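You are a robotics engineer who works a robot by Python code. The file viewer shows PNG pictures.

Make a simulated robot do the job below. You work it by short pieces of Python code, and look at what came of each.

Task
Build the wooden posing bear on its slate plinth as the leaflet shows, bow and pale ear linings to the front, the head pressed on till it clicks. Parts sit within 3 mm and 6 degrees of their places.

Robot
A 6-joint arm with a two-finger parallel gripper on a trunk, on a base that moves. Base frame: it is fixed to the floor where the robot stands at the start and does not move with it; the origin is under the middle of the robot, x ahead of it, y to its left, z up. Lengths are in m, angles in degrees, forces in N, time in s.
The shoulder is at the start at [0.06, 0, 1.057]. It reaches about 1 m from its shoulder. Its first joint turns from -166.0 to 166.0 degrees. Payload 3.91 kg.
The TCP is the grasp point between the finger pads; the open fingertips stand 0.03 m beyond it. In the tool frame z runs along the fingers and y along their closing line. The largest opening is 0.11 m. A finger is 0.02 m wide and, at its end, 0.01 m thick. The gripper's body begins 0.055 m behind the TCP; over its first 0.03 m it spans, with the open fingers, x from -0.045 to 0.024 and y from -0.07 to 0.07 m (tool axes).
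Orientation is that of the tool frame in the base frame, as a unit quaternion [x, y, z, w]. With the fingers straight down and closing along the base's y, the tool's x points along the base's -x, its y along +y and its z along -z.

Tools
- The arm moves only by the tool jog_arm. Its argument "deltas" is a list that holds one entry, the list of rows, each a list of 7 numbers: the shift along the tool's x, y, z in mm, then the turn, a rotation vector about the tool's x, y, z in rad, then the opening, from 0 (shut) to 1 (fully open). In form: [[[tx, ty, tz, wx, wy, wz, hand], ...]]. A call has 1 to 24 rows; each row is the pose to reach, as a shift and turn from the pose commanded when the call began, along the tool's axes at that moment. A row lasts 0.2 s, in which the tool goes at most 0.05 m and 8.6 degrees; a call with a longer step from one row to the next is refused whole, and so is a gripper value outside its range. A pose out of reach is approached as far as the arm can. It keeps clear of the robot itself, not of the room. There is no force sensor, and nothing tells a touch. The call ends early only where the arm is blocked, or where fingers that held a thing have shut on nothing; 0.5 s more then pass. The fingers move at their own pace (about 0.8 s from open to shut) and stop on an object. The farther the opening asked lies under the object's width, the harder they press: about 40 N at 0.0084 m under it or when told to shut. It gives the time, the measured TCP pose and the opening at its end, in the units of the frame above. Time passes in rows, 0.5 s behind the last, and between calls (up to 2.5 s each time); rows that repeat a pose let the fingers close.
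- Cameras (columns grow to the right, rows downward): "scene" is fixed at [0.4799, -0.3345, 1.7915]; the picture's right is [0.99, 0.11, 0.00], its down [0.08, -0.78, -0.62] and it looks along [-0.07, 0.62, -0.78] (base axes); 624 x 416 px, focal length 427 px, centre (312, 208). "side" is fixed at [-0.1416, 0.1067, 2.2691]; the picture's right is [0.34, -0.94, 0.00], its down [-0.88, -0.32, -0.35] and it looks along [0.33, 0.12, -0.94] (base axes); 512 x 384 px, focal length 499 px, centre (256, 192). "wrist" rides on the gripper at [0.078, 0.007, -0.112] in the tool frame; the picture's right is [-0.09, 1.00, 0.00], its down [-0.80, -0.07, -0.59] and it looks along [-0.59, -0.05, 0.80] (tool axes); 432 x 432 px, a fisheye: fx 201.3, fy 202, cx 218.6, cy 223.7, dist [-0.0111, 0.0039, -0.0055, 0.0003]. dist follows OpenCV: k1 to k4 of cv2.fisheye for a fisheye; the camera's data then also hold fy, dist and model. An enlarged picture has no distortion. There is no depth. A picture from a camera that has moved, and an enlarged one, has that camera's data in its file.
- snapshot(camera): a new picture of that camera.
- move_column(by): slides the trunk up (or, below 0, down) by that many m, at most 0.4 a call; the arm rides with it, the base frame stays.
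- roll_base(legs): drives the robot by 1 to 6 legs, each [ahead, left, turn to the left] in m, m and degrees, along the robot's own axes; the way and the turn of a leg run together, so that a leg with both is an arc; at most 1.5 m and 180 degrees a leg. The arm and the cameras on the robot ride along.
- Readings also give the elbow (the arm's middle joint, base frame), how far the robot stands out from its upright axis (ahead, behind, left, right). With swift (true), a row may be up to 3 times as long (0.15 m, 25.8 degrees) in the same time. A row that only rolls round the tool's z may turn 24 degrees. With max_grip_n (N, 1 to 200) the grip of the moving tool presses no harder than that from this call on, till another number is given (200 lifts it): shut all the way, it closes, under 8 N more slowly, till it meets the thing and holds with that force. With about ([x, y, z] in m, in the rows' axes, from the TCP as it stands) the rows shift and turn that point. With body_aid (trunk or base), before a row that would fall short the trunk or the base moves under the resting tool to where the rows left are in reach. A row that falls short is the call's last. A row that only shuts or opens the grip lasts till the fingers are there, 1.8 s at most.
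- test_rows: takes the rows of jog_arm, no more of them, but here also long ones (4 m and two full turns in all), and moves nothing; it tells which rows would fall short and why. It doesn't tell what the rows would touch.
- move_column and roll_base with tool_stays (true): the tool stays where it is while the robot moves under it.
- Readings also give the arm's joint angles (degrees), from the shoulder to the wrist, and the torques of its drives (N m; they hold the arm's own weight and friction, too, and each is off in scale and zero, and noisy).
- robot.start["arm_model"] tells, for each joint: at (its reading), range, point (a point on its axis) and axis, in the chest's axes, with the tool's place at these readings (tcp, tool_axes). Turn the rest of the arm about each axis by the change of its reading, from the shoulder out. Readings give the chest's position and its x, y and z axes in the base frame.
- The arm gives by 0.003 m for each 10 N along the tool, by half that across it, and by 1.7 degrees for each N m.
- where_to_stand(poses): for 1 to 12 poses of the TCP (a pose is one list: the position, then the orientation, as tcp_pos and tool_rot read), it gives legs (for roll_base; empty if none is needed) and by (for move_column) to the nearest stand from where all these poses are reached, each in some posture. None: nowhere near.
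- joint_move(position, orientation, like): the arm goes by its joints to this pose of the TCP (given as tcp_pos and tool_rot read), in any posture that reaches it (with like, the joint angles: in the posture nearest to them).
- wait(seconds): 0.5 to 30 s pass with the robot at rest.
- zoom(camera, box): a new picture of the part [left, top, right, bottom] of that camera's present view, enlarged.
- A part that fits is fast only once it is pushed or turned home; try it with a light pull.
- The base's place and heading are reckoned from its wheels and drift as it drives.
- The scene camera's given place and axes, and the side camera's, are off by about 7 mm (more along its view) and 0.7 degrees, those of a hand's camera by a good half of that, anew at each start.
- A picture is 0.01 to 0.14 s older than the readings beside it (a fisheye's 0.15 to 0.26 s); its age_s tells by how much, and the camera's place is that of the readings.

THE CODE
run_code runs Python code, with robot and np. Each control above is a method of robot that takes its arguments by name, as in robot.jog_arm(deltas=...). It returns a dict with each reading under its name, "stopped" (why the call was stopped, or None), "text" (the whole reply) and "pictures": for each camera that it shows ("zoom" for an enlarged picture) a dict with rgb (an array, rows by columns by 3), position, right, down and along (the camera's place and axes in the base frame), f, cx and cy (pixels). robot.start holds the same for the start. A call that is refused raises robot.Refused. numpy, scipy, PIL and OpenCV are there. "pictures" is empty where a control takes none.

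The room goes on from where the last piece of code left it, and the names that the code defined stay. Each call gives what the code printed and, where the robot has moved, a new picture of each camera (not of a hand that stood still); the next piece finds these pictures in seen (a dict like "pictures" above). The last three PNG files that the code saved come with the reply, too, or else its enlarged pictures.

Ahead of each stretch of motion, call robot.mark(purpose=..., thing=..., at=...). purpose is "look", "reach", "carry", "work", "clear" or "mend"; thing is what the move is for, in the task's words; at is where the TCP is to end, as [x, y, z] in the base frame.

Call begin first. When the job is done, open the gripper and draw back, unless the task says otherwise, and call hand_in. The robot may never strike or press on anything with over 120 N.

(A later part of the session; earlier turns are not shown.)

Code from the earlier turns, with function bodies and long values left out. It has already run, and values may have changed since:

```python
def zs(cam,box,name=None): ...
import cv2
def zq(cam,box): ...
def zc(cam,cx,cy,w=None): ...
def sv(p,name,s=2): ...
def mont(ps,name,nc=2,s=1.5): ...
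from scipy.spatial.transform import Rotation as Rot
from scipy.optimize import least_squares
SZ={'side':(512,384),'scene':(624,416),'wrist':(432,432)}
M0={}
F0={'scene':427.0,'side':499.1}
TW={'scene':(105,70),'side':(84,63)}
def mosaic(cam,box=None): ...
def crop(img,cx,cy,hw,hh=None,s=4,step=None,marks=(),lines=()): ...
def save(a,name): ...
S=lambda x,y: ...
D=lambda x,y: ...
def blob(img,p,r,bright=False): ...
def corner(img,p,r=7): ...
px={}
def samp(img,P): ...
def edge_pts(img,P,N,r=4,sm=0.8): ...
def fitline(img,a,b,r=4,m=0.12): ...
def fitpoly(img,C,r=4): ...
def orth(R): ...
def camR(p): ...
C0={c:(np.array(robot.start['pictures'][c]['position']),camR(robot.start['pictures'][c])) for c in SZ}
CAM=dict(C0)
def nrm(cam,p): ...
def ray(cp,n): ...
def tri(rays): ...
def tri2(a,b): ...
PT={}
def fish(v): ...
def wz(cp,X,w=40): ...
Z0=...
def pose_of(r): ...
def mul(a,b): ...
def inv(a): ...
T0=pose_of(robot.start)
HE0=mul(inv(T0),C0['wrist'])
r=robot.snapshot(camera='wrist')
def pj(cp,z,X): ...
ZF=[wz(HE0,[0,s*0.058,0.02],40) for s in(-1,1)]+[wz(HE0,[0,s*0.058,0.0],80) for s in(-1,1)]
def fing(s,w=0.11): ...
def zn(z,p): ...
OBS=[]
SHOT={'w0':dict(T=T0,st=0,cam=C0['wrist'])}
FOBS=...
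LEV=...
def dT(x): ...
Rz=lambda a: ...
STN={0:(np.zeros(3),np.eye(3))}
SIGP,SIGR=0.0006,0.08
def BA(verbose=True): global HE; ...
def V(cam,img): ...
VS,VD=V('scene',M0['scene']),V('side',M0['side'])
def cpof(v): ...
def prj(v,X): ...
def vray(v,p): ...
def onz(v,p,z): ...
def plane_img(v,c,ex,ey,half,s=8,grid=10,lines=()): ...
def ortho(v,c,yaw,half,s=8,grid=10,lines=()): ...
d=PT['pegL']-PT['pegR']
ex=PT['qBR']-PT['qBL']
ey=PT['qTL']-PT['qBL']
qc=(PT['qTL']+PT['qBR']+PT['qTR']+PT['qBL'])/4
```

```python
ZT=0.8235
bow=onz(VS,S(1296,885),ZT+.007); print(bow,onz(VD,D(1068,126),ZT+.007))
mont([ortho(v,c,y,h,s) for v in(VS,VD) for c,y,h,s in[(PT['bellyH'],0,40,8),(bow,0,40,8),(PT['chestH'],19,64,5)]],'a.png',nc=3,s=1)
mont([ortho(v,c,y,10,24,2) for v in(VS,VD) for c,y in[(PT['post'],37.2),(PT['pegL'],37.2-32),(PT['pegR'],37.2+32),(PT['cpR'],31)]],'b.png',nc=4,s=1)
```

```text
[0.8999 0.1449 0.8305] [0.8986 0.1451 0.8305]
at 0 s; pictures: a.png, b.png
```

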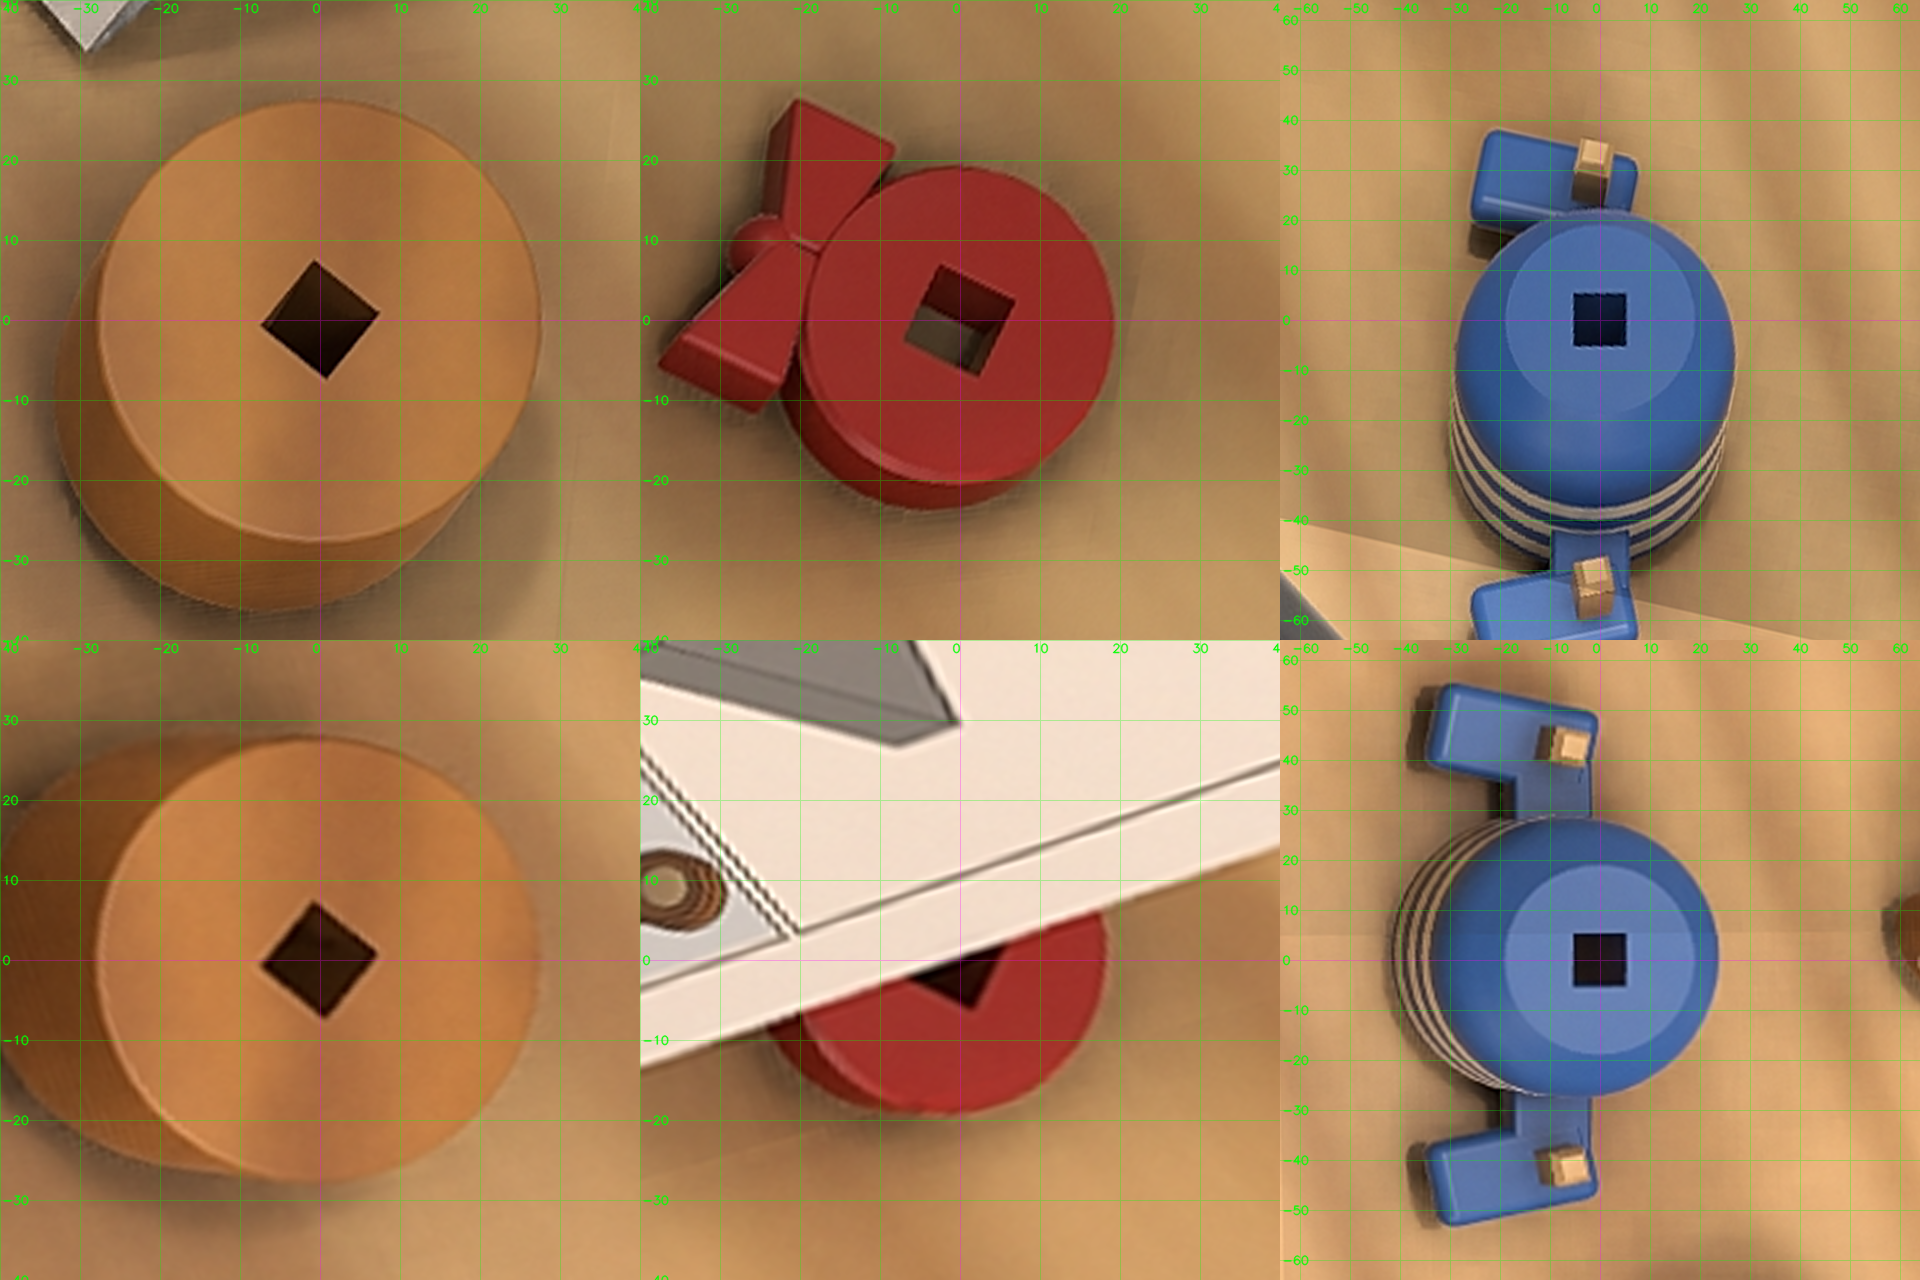

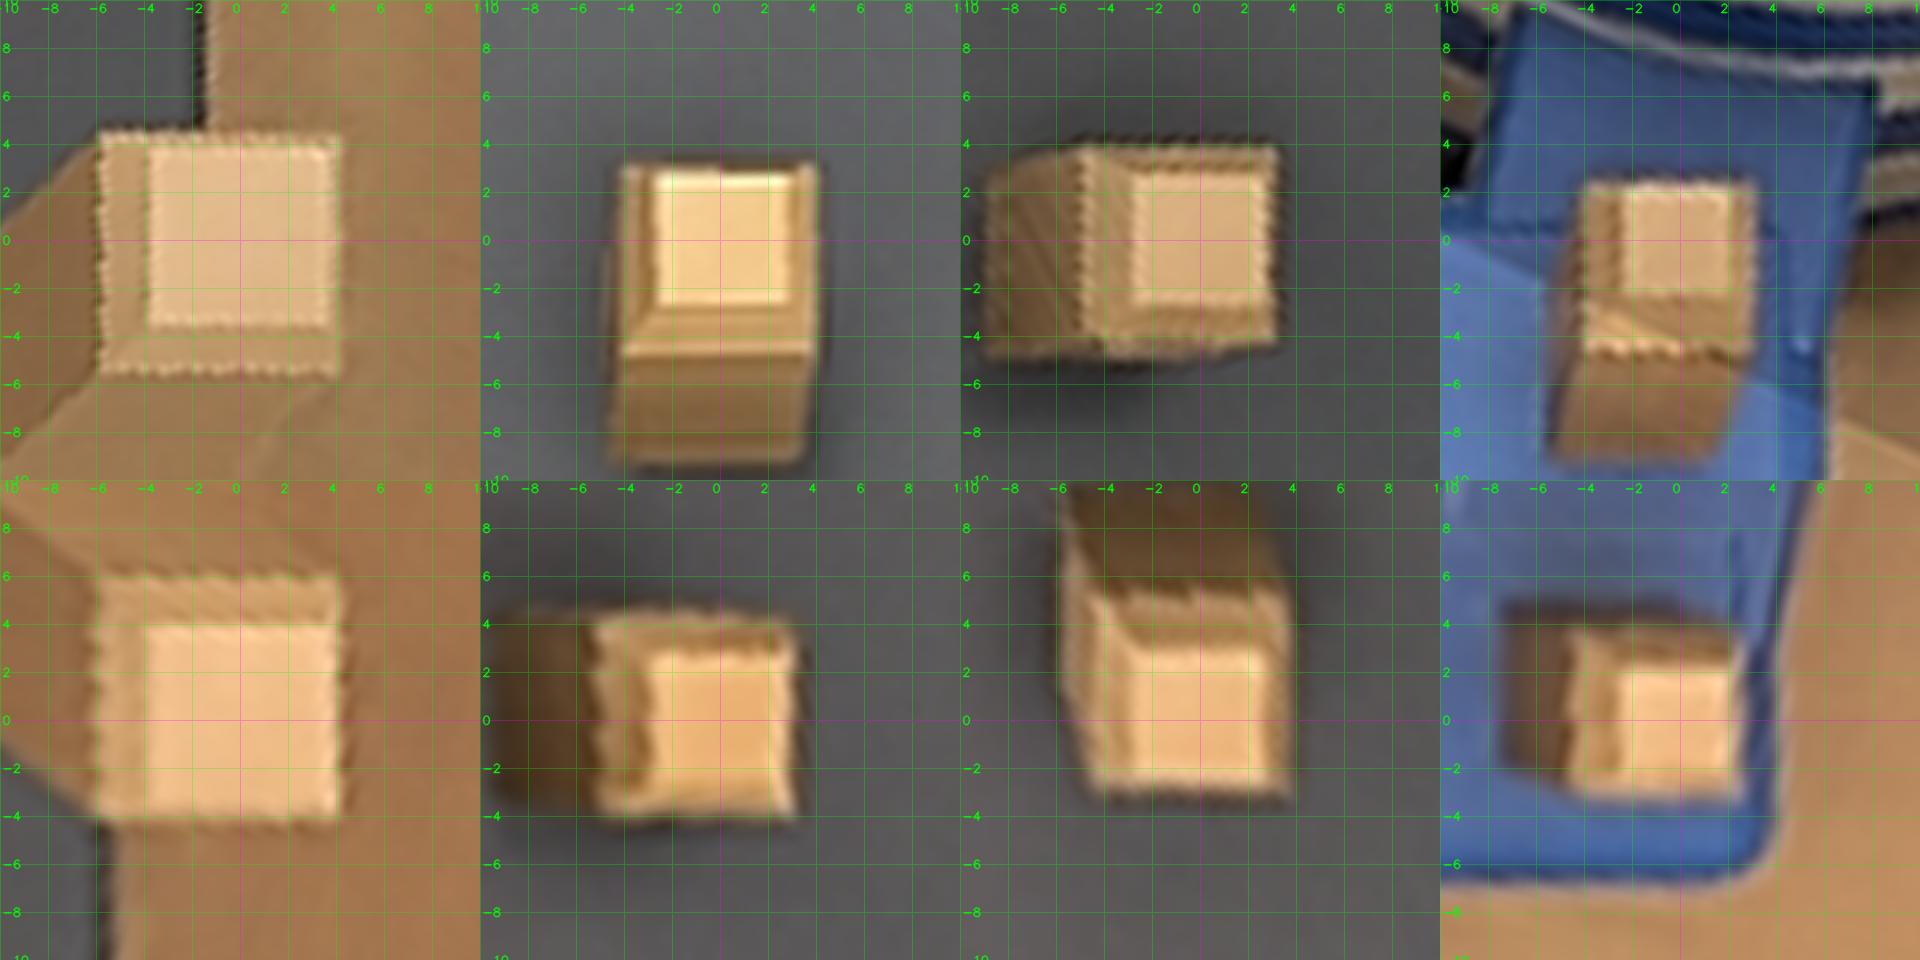

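```python
ap={'leg1':(S(650,635),D(792,444)),'leg2':(S(392,470),D(574,602)),'arm1':(S(593,783),D(908,510)),'arm2':(S(241,249),D(246,700)),'head':(S(445,551),D(678,575)),'ear1':(S(448,155),D(193,482)),'ear2':(S(435,125),D(143,486))}
AP={}
for k,(a,b) in ap.items(): AP[k],e=tri2(a,b); print(k,AP[k],e)
mont([ortho(v,AP[k],0,45,5.5) for v in(VS,VD) for k in['leg1','leg2','arm1','arm2']],'a.png',nc=4,s=1)
mont([ortho(v,c,0,h,s) for v in(VS,VD) for c,h,s in[(AP['head'],40,8),(AP['head']+[0,0,.021],40,8),((AP['ear1']+AP['ear2'])/2,64,5)]],'b.png',nc=3,s=1)
for n,p in [('tFL',D(147,895)),('tBL',D(21,381)),('tBR',D(1099,28)),('edge',D(1270,495)),('edge2',D(700,715))]: print(n,onz(VD,p,ZT))
print('leafback',onz(VS,S(1206,801),ZT),onz(VD,D(615,277),ZT))
```

```text
leg1 [0.4632 0.2905 0.8352] [np.float64(0.07858469188603096), np.float64(0.07858469188607813)]
leg2 [0.2456 0.4239 0.8366] [np.float64(0.47395253231148243), np.float64(0.47395253231146045)]
arm1 [0.435  0.1656 0.8389] [np.float64(0.9575060549378926), np.float64(0.9575060549378885)]
arm2 [0.0597 0.6645 0.8361] [np.float64(0.018949994114993984), np.float64(0.018949994114970985)]
head [0.3016 0.3439 0.8428] [np.float64(0.6614064978091103), np.float64(0.6614064978091126)]
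ear1 [0.2288 0.7993 0.8491] [np.float64(0.24656984585591074), np.float64(0.24656984585586372)]
ear2 [0.209  0.8408 0.8504] [np.float64(0.009086689426069506), np.float64(0.009086689426103411)]
tFL [-0.1242  0.6721  0.8235]
tBL [0.2732 1.018  0.8235]
tBR [1.0329 0.1488 0.8235]
edge [ 0.5738 -0.1484  0.8235]
edge2 [0.1897 0.2802 0.8235]
leafback [0.8529 0.2041 0.8235] [0.5784 0.5185 0.8235]
at 0 s; pictures: a.png, b.png
```

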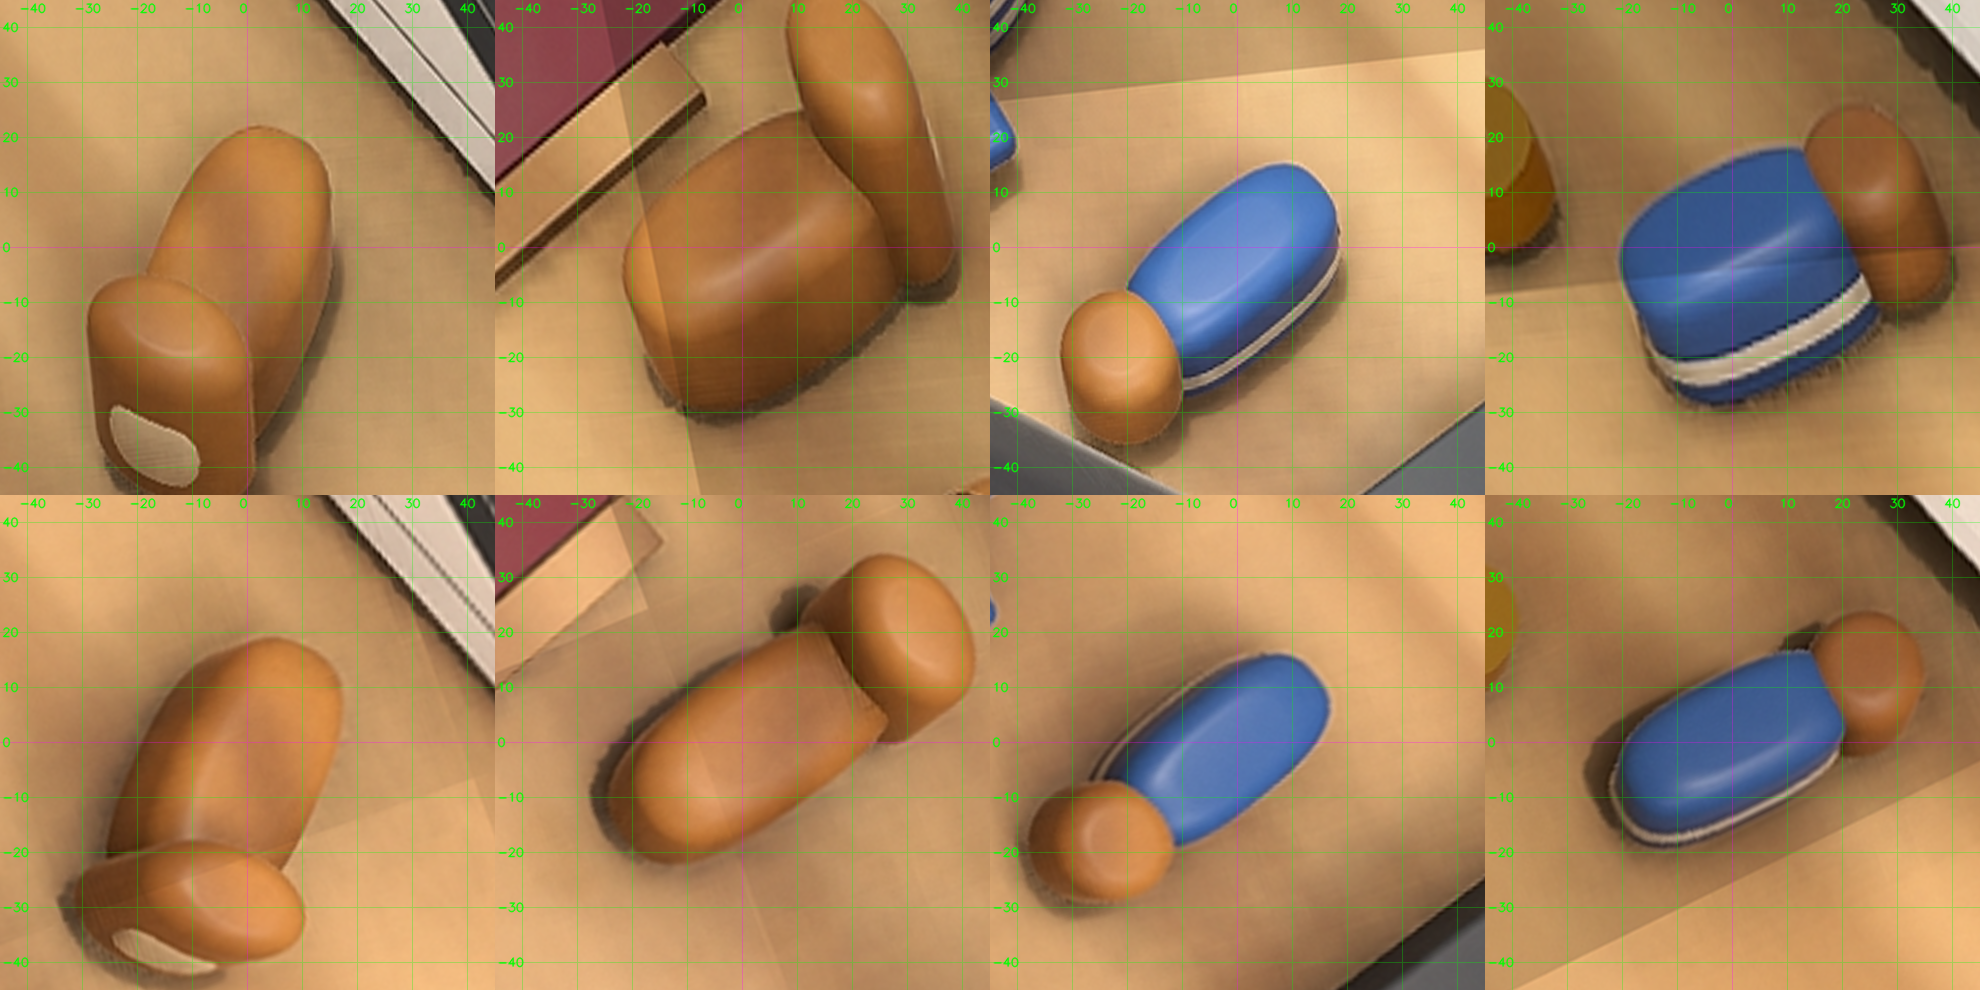

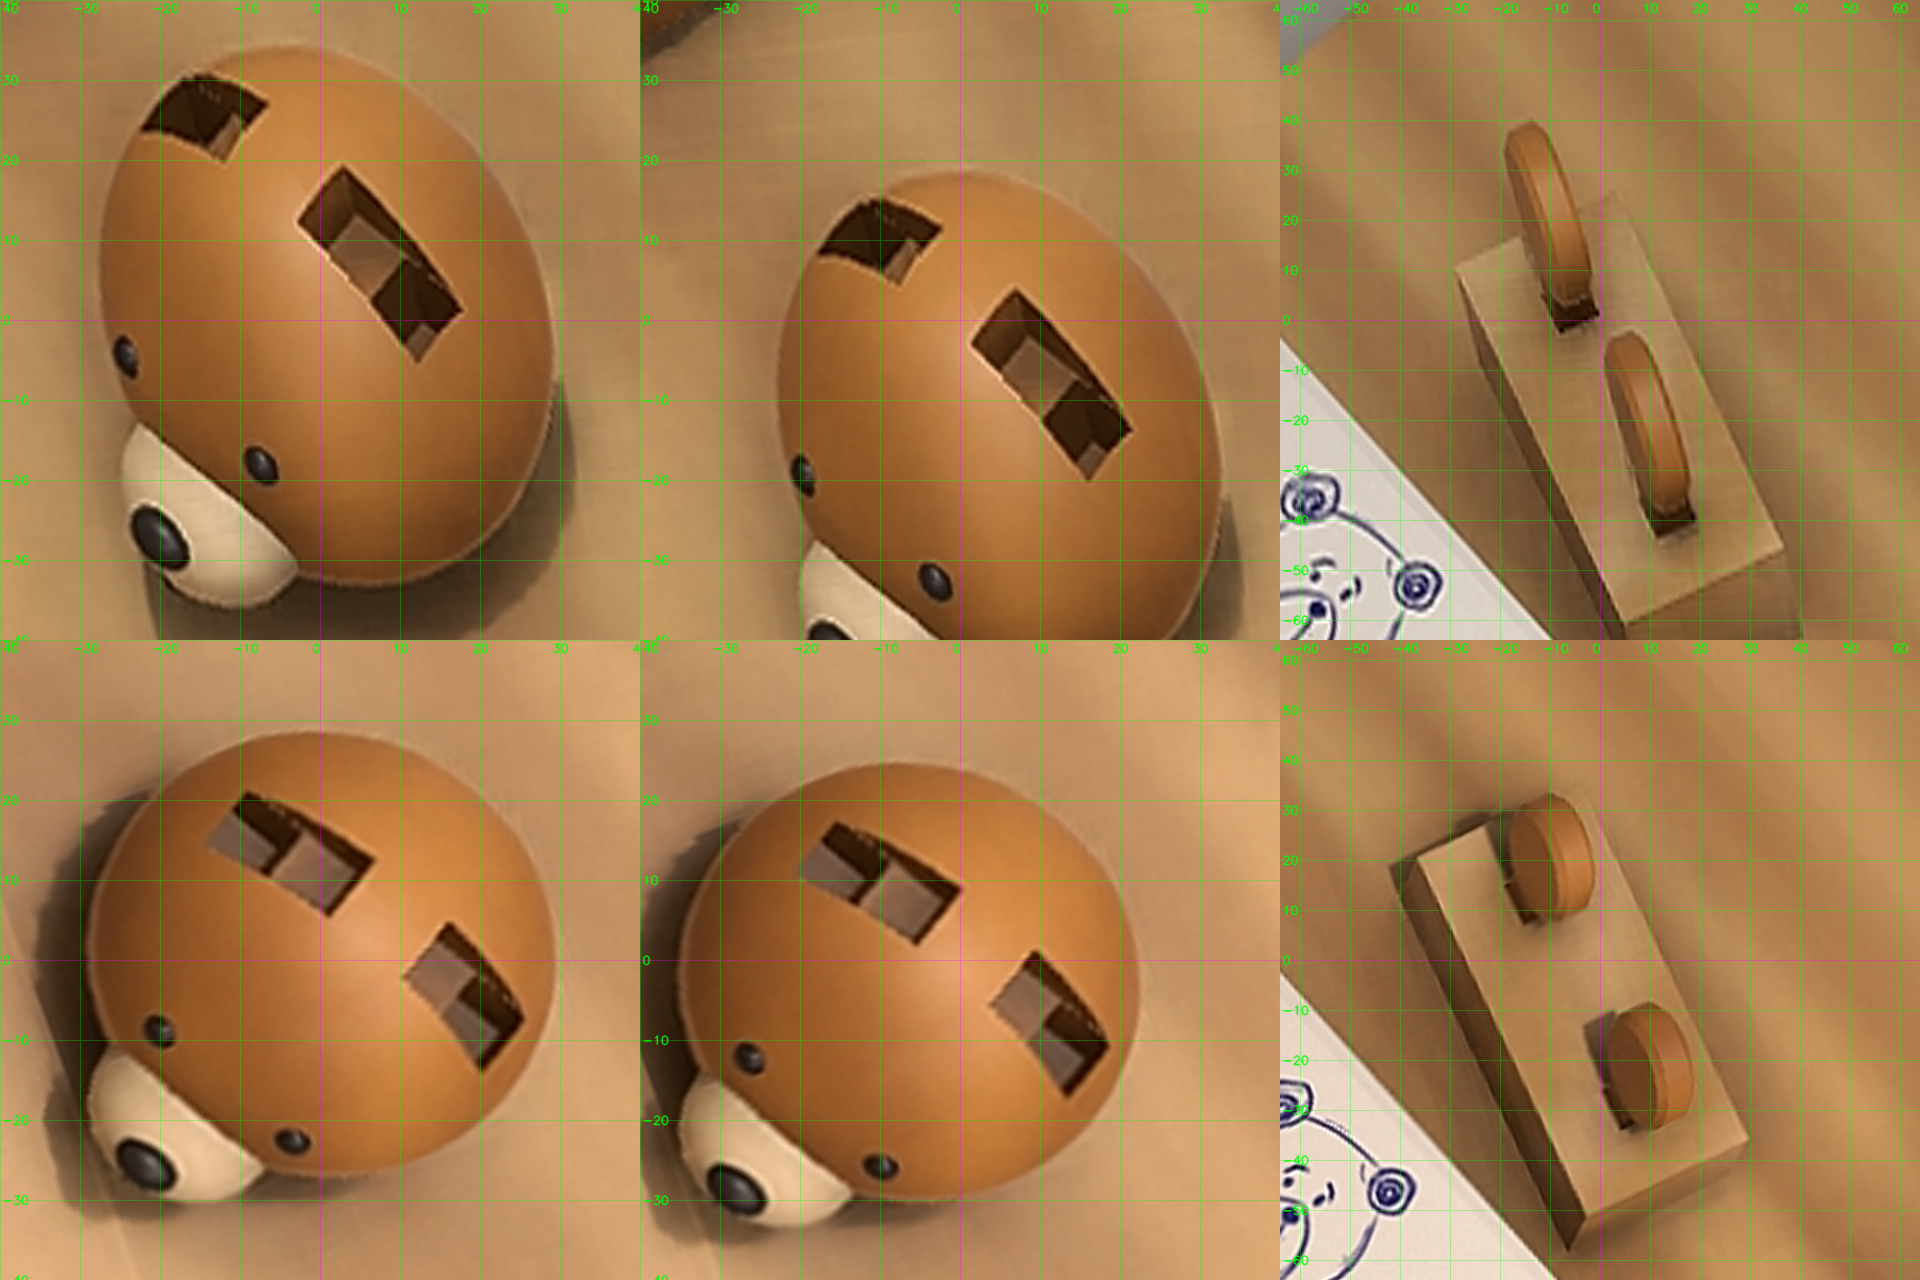

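```python
R0=np.diag([-1.,1,-1])
def RT(yaw,tilt=0): return Rz(yaw)@Rot.from_euler('y',tilt,degrees=True).as_matrix()@R0   # tilt>0: wrist leans toward the yaw direction
CUR=np.array([0.45,-0.221,1.1144,0,0,0.11])   # commanded x,y,z,yaw,tilt,opening
LOG=[]
def plan(wps,hw=1.5,wmax=8.0):
    K=[CUR.copy()];t=[0]
    for w in wps:
        k=K[-1].copy()
        if 'p' in w: k[:3]=w['p']
        if 'd' in w: k[:3]+=w['d']
        if 'z' in w: k[2]=w['z']
        for i,n in((3,'yaw'),(4,'tilt'),(5,'o')):
            if n in w: k[i]=w[n]
        d=k-K[-1]; t.append(t[-1]+max(np.linalg.norm(d[:3])*1000/w.get('v',42),np.hypot(d[3],d[4])/wmax,w.get('n',0.01))); K.append(k)
    K=np.array(K); T=t[-1]+2*hw; n=int(np.ceil(T-0.5)); ts=np.linspace(-hw,t[-1]+hw,n+1)[1:]
    u=np.linspace(-hw,hw,41); ker=np.cos(u/hw*np.pi/2)+1e-9; ker/=ker.sum()
    return np.array([[ker@np.interp(s+u,t,K[:,j]) for j in range(6)] for s in ts])
def rows_of(P,cur=None):
    cur=CUR if cur is None else cur; R=RT(cur[3],cur[4])
    return [[float(v) for v in np.r_[R.T@(k[:3]-cur[:3])*1000,Rot.from_matrix(R.T@RT(k[3],k[4])).as_rotvec(),np.clip(k[5]/0.11,0,1)]] for k in P]
def report(r):
    global LAST; LAST=r; T=pose_of(r)
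    print('t',r['clock'],'stopped',r['stopped'],'tcp',T[0],'cmd',CUR,'\n err mm',np.round((T[0]-CUR[:3])*1000,1),'rot err',np.round(Rot.from_matrix(T[1]@RT(CUR[3],CUR[4]).T).as_rotvec(degrees=True),2),'width',r['width'],'\n joints',r['joint angles'],'tq',r['joint torques'],'chest',r['chest position'])
    LOG.append((CUR.copy(),{k:v for k,v in r.items() if k!='pictures'}))
def run(P,**kw):
    global CUR
    assert len(P)<=24,len(P)
    r=robot.jog_arm(deltas=[rows_of(P)],**kw); CUR=np.array(P[-1]).copy(); report(r); return r
def go(wps,hw=1.5,wmax=8.0,**kw): return run(plan(wps,hw,wmax),**kw)
def sq(c,yaw,a,b=None):
    b=b or a; return np.array(c)+np.array([[a,b,0],[-a,b,0],[-a,-b,0],[a,-b,0]])/2@Rz(yaw).T
def fitsq(v,c,yaw,a,r=4):
    C=fitpoly(v['rgb'],prj(v,sq(c,yaw,a)),r); X=np.array([onz(v,p,c[2]) for p in C]); m=X.mean(0)
    z=((X-m)[:,0]+1j*(X-m)[:,1])*np.exp(-1j*np.radians(45+90*np.arange(4)))
    return m,np.degrees(np.angle(z.mean())),abs(z.mean())*2**.5
for v in(VS,VD): print(fitsq(v,PT['bellyH'],51,.0106),fitsq(v,PT['chestH'],19,.0106))
B=PT['bellyH']; P=plan([dict(p=[B[0]-.01,B[1]-.01,0.97],yaw=51,o=.08),dict(p=[B[0],B[1],0.91],v=25)])
print(len(P),robot.test_rows(deltas=[rows_of(P)])['text'])
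robot.mark(purpose='reach',thing='belly of the bear',at=[float(B[0]),float(B[1]),0.873])
r=run(P); print(r['text']); print({k:v for k,v in r['pictures'].get('wrist',{}).items() if k!='rgb'})
```

```text
(array([0.7309, 0.0322, 0.8533]), np.float64(50.879766361658646), np.float64(0.010601251117620659)) (array([0.3689, 0.2316, 0.8593]), np.float64(19.047265736405556), np.float64(0.010549999519663785))
(array([0.7308, 0.0322, 0.8533]), np.float64(50.964248619433384), np.float64(0.010613187079722655)) (array([0.3689, 0.2316, 0.8593]), np.float64(19.15817233917363), np.float64(0.010630169343600553))
15 every row is in reach
t 4.0 stopped None tcp [0.7316 0.0297 0.9103] cmd [ 0.7309  0.0322  0.91   51.      0.      0.08  ] 
 err mm [ 0.7 -2.5  0.3] rot err [-0.   -0.26  0.08] width 0.0801 
 joints [-8.2, 61.7, 0.0, 51.5, -0.1, 66.6, -42.8] tq [-1.02, -19.14, -0.47, -11.41, -0.74, 0.09, -0.08] chest [0.003, -0.0003, 1.0573]
clock: 4.0
tcp_pos: [0.7316, 0.0297, 0.9103]
tool_rot: [-0.431, 0.902, -0.001, 0.002]
width: 0.0801
joint angles: [-8.2, 61.7, 0.0, 51.5, -0.1, 66.6, -42.8]
joint torques: [-1.02, -19.14, -0.47, -11.41, -0.74, 0.09, -0.08]
elbow: [0.4107, 0.0495, 1.3051]
joints allow a turn about the tool's z of: [210.0, -130.0]
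trunk travel left (down, up): [-0.472, 0.068]
robot x, y, heading: [0.0012, -0.0022, 0.1]
stands out: [0.79, 0.28, 0.28, 0.28]
chest position: [0.003, -0.0003, 1.0573]
chest axes: [[1.0, 0.0, -0.0019], [0.0, 1.0, -0.0003], [0.0019, 0.0003, 1.0]]
{}
at 4 s; pictures: scene, wrist, side
```

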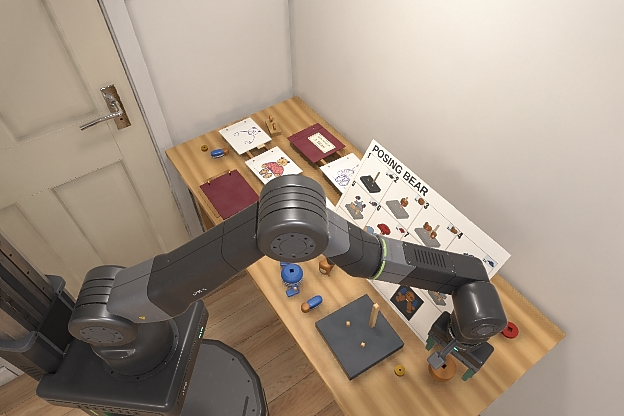

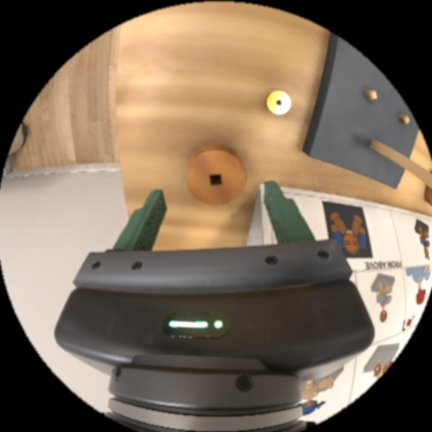

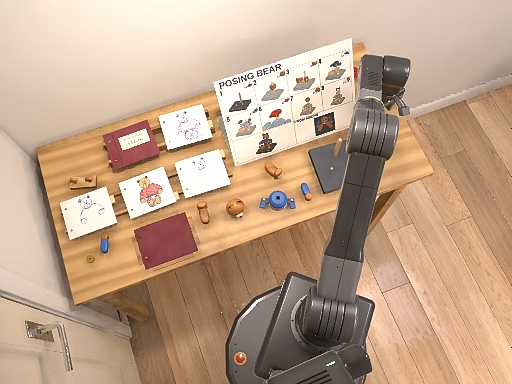

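```python
def shot(name,st=0):
    p=robot.snapshot(camera='wrist')['pictures']['wrist']; cam=(np.array(p['position']),camR(p)); T=pose_of(LAST)
    Tc=mul(cam,inv(HE0)); d=mul(inv(T),Tc); print('pose by picture',Tc[0],'minus reading',(Tc[0]-T[0])*1000,Rot.from_matrix(d[1]).as_rotvec(degrees=True),'HE',mul(inv(T),cam)[0])
    SHOT[name]=dict(T=Tc,st=st,cam=cam,read=T,cmd=CUR.copy()); CAM[name]=mul(mul(STN[st],Tc),HE)
def wv(name,X,w=36):
    z=dict(wz(CAM[name],X,w)); z['key']=name; return z
def cl(X): return np.vstack([X,X[:1]])
def show(v,lines=(),marks=(),s=1.5,c=None,h=216):
    cx,cy=(216,216) if c is None else prj(v,c)[0]
    return crop(v['rgb'],cx,cy,h,s=s,lines=[(prj(v,L[0]),L[1]) if isinstance(L,tuple) else prj(v,L) for L in lines],marks=[prj(v,m)[0] for m in marks])
shot('w1')
PY=37.2
SQ={'bellyH':(50.9,.0106),'post':(PY,.0076),'pegL':(PY-32,.0056),'pegR':(PY+32,.0056),'chestH':(19.1,.0106),'cpL':(7.1,.0046),'cpR':(31.1,.0046)}
def look(name,keys,w=24,nc=3,fn='a.png'):
    Z={k:wv(name,PT[k],w) for k in keys}
    mont([show(Z[k],[cl(sq(PT[k],*SQ[k]))] if k in SQ else [],[PT[k]]) for k in keys],fn,nc=nc,s=1); return Z
Z1=look('w1',['bellyH','sp1','pegL','pegR','post','qTL','qTR','qBR','qBL'])
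```

```text
pose by picture [0.7295 0.0307 0.912 ] minus reading [-2.0685  0.9928  1.6712] [-0.0212  0.1916  0.0632] HE [ 0.0778  0.0076 -0.1125]
at 4 s; pictures: a.png
```

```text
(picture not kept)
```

```python
HE0=(np.array([.078,.007,-.112]),HE0[1])
for s in SHOT.values(): s['T']=mul(s['cam'],inv(HE0))
def addobs(v,k,p,s=0.7):
    global OBS
    OBS=[o for o in OBS if o[:2]!=(v['key'],k)]; n=zn(v,p)
    OBS.append((v['key'],k,n,np.hypot(s/v['f'],0.00025*(1+n@n))))
def obs_sq(v,k,p=None,r=6):
    c=PT[k] if p is None else onz(v,p,PT[k][2]); m,y,a=fitsq(v,c,*SQ[k],r=r); print(k,'shift',(m-PT[k])*1000,'yaw %.1f size %.2f'%(y,a*1000)); addobs(v,k,prj(v,m)[0])
QN={'qTL':('qTR','qBL'),'qTR':('qTL','qBR'),'qBR':('qTR','qBL'),'qBL':('qTL','qBR')}
def obs_q(v,k,p=None,r=6):
    p0=prj(v,PT[k])[0]; p=p0 if p is None else np.array(p,float); Ls=[]
    for n in QN[k]:
        d=prj(v,PT[k]*.9+PT[n]*.1)[0]-p0; d/=np.linalg.norm(d); Ls.append(fitline(v['rgb'],p,p+100*d,r))
    h=np.cross(*Ls); print(k,h[:2]/h[2]-p); addobs(v,k,h[:2]/h[2])
def obs_c(v,k,rad,p=None,r=6):
    c=PT[k].copy() if p is None else onz(v,p,PT[k][2]); c,rad=fitcirc(v,c,rad,r); print(k,(c-PT[k])*1000,rad); addobs(v,k,prj(v,c)[0])
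def fitcirc(v,c,rad,r=6,ang=None,fixr=False):
    a=np.radians(np.arange(0,360,8) if ang is None else ang); U=np.stack([np.cos(a),np.sin(a),0*a],1); c=np.array(c)
    for rr in(r,3):
        P=prj(v,c+rad*U); T=prj(v,c+rad*U@Rz(1).T)-P; N=np.stack([T[:,1],-T[:,0]],1); N/=np.linalg.norm(N,axis=1)[:,None]
        Q,g,d=edge_pts(v['rgb'],P,N,rr); X=np.array([onz(v,q,c[2]) for q in Q])[:,:2]*1000; r0=rad*1000
        f=least_squares(lambda x:np.linalg.norm(X-x[:2],axis=1)-(r0 if fixr else x[2]),np.r_[c[:2],rad]*1000,loss='cauchy',f_scale=.15).x/1000; c[:2]=f[:2]; rad=f[2]
    return c,rad
k_=432/644
obs_sq(Z1['bellyH'],'bellyH',(347*k_,300*k_)); obs_c(Z1['sp1'],'sp1',.0027,((991-644)*k_,291*k_))
obs_sq(Z1['pegR'],'pegR',(334*k_,(965-644)*k_),4)
obs_q(Z1['qTL'],'qTL',((1649-1288)*k_,(943-644)*k_)); obs_q(Z1['qBR'],'qBR',((985-644)*k_,(1595-1288)*k_)); obs_q(Z1['qBL'],'qBL',((1642-1288)*k_,(1605-1288)*k_))
BA()
for k in ['bellyH','post','pegL','pegR','lBR','sp1']: print(k,PT[k])
def tool(name): return mul(CAM[name],inv(HE))
print(tool('w1')[0],SHOT['w1']['T'][0],(PT['bellyH']-tool('w1')[0]))
```

```text
bellyH shift [-2.4066 -1.0649  0.    ] yaw 51.0 size 10.73
sp1 [-2.9388 -1.1544  0.    ] 0.0028008014027918826
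pegR shift [-3.3479 -0.8607  0.    ] yaw 68.9 size 5.50
qTL [1.2612 1.1617]
qBR [0.2032 0.3839]
qBL [0.0609 0.5416]
cost 25.071337397538233 dof 83
scene [ 8.3   0.13  5.33  1.23 -0.44  0.05] [1.86 1.85 1.98 0.09 0.11 0.1 ]
side [ 0.74  0.7   8.79  0.25 -0.34 -0.35] [3.25 3.27 3.92 0.13 0.12 0.1 ]
HE [ 3.62  0.77  2.88  0.02 -0.01 -0.16] [0.37 0.45 0.46 0.12 0.12 0.07]
tip [-0.0002 -0.0001]
w0 [ 0.2   0.02 -0.15 -0.01 -0.01  0.01]
w1 [-0.03 -0.08  0.1   0.02  0.02  0.  ]
stations []
post [0.5735 0.1104 0.9446] [0.0006 0.0007 0.001 ]
bellyH [0.7295 0.0297 0.8536]
post [0.5735 0.1104 0.9446]
pegL [0.5179 0.1059 0.8556]
pegR [0.5535 0.0588 0.8557]
lBR [0.7069 0.0751 0.8249]
sp1 [0.6389 0.0176 0.8327]
[0.7311 0.0298 0.9105] [0.731  0.0299 0.9106] [-0.0016 -0.0001 -0.0568]
at 4 s; pictures: none, as the robot has not moved
```

```python
def fv(cam,X,hw=None):
    W,H=SZ[cam]; c=prj(V(cam,None),X)[0]/6; tw,th=TW[cam]
    if hw: tw,th=hw
    x=int(np.clip(c[0]-tw/2,0,W-tw)); y=int(np.clip(c[1]-th/2,0,H-th))
    z=dict(robot.zoom(camera=cam,box=[x,y,x+tw,y+th])['pictures']['zoom']); z['key']=cam; s=W/tw
    z['f']=F0[cam]*s; z['cx']=(W/2-x)*s; z['cy']=(H/2-y)*s; return z
def circ(c,r,n=60): a=np.linspace(0,2*np.pi,n); return np.array(c)+r*np.stack([np.cos(a),np.sin(a),0*a],1)
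at=lambda p,z:np.array([p[0],p[1],z])
B=PT['bellyH']; ZP=0.8446
vs=[fv('scene',B-[0,0,.015],(48,32)),VD,wv('w1',B-[0,0,.015],72)]
L=[circ(B,.0275),circ(at(B,ZT),.025)]
o=[show(vs[0],L,s=1.5,c=B-[0,0,.015]),show(vs[1],L,s=4.5,c=B-[0,0,.015],h=72),show(vs[2],L)]
pb=at(PT['post'],ZP); vs=[fv('scene',pb,(48,32)),VD,wv('w1',pb,24)]; L=[cl(sq(pb,PY,.01))]
o+=[show(vs[0],L,s=4.5,c=pb,h=72),show(vs[1],L,s=9,c=pb,h=36),show(vs[2],L)]
mont(o,'a.png',nc=3,s=1)
M1=mosaic('scene',(290,225,520,416)); save(crop(M1,2430,1920,690,570,s=1.2),'b.png')
M1d=mosaic('side',(335,45,420,170)); save(crop(M1d,2270,640,260,380,s=1.5),'c.png')
```

```text
at 4 s; pictures: a.png, b.png, c.png
```

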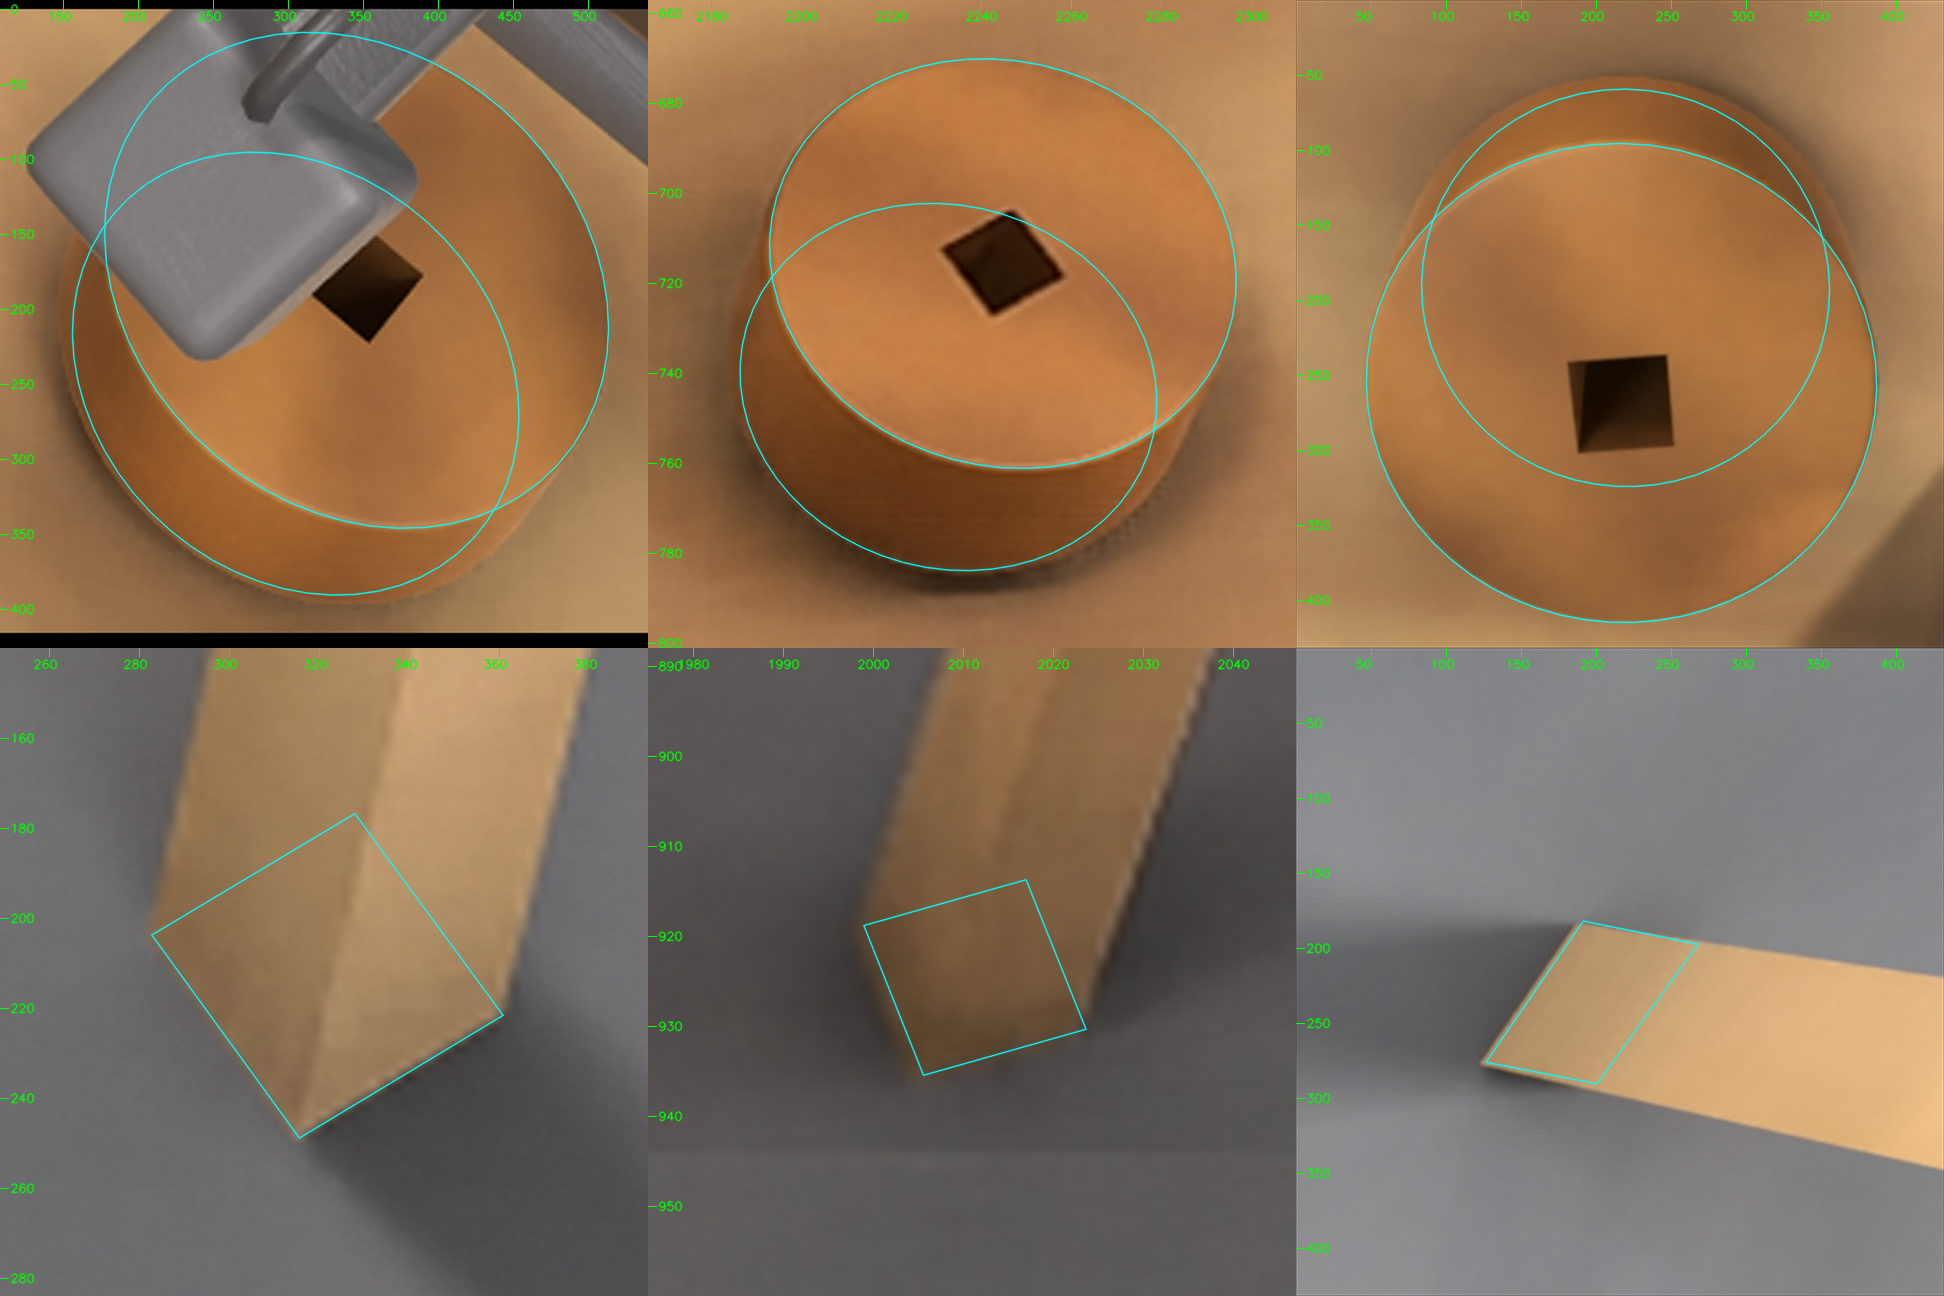

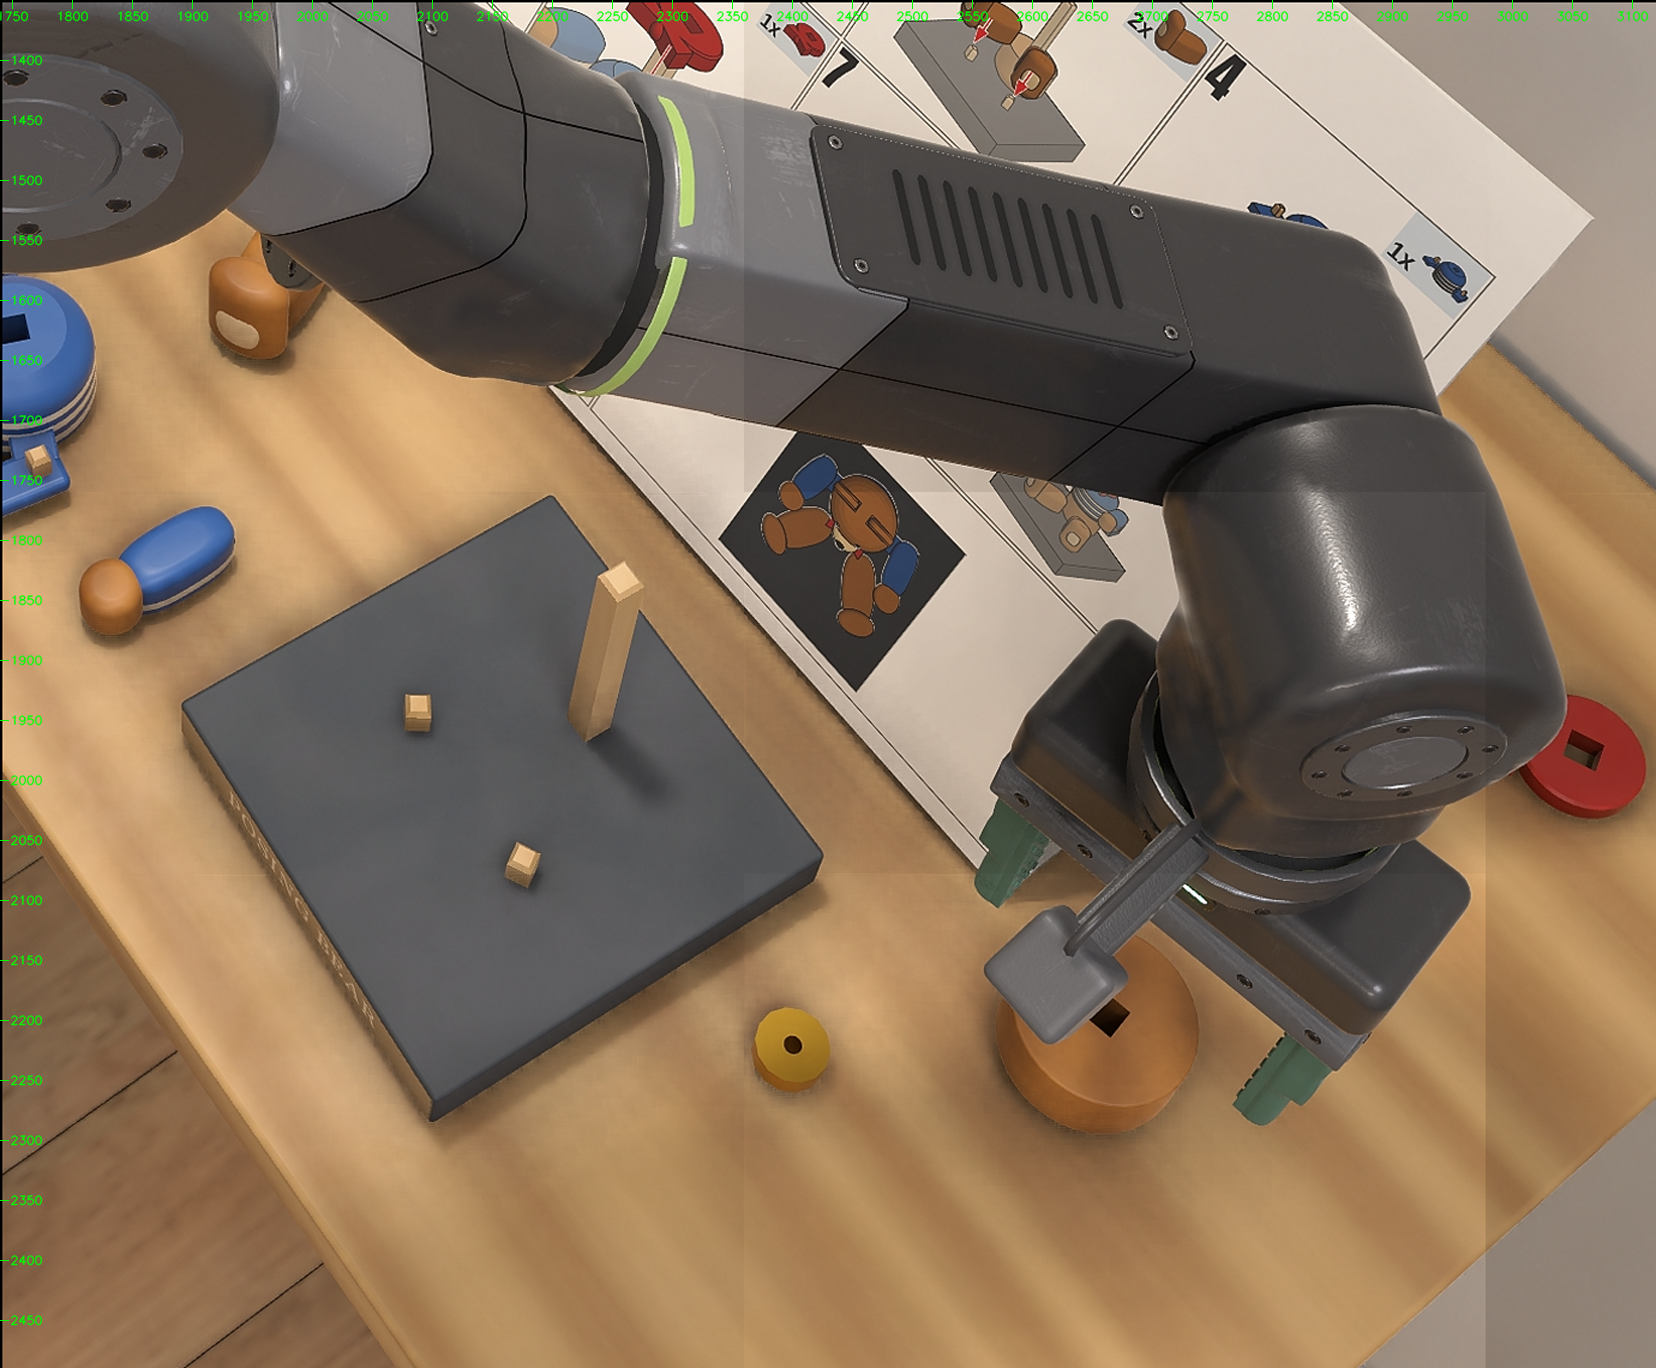

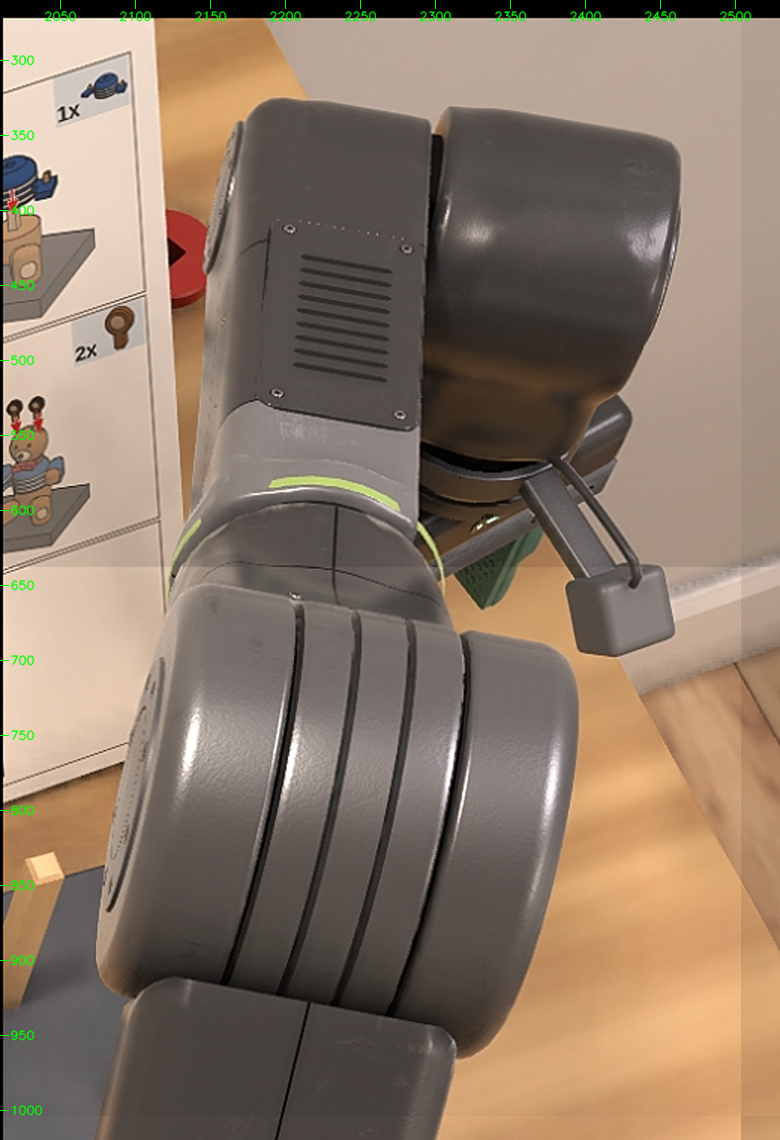

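```python
CUR[:3]=tool('w1')[0]; ZT=0.8236; ZP=0.8443
fl=lambda p:[round(float(x),4) for x in p]
def grip(wps,n=15,hw=1.0):
    P=plan(wps,hw); k=P[-1].copy(); k[5]=0
    return run(np.vstack([P,k]),max_grip_n=n)
zg=ZT+.0195+.03
robot.mark(purpose='reach',thing='belly of the bear',at=fl(at(B,zg)))
r=grip([dict(p=at(B,zg),o=.074,v=18)])
assert 0.05<r['width']<0.058
Pp=PT['post']; zh=Pp[2]+.0495+.008
robot.mark(purpose='carry',thing='belly of the bear',at=fl(at(Pp,ZP+.0495)))
r=go([dict(d=[0,0,.05],v=30),dict(p=at(B*.6+Pp*.4,zh+.018),yaw=45),dict(p=at(Pp,zh+.015),yaw=PY,v=35),dict(z=zh,v=12)])
```

```text
t 7.1 stopped None tcp [0.7295 0.0316 0.8744] cmd [ 0.7295  0.0297  0.8731 51.      0.      0.    ] 
 err mm [-0.   1.9  1.3] rot err [-0.26  0.    0.18] width 0.0546 
 joints [-8.4, 64.5, 0.0, 52.5, -0.3, 62.9, -42.6] tq [-1.25, -18.37, -0.5, -9.22, -0.5, -0.02, -0.01] chest [0.0029, -0.0003, 1.0573]
t 9.7 stopped None tcp [0.5732 0.1134 1.0025] cmd [ 0.5735  0.1104  1.0021 37.2     0.      0.    ] 
 err mm [-0.3  3.   0.4] rot err [ 0.11  0.4  -0.  ] width 0.0546 
 joints [-19.5, 38.6, 0.0, 80.0, 0.3, 61.6, -17.9] tq [-1.14, -14.67, -0.45, -10.67, -0.75, -0.04, 0.0] chest [0.0021, 0.0024, 1.0571]
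at 10 s; pictures: scene, wrist, side
```

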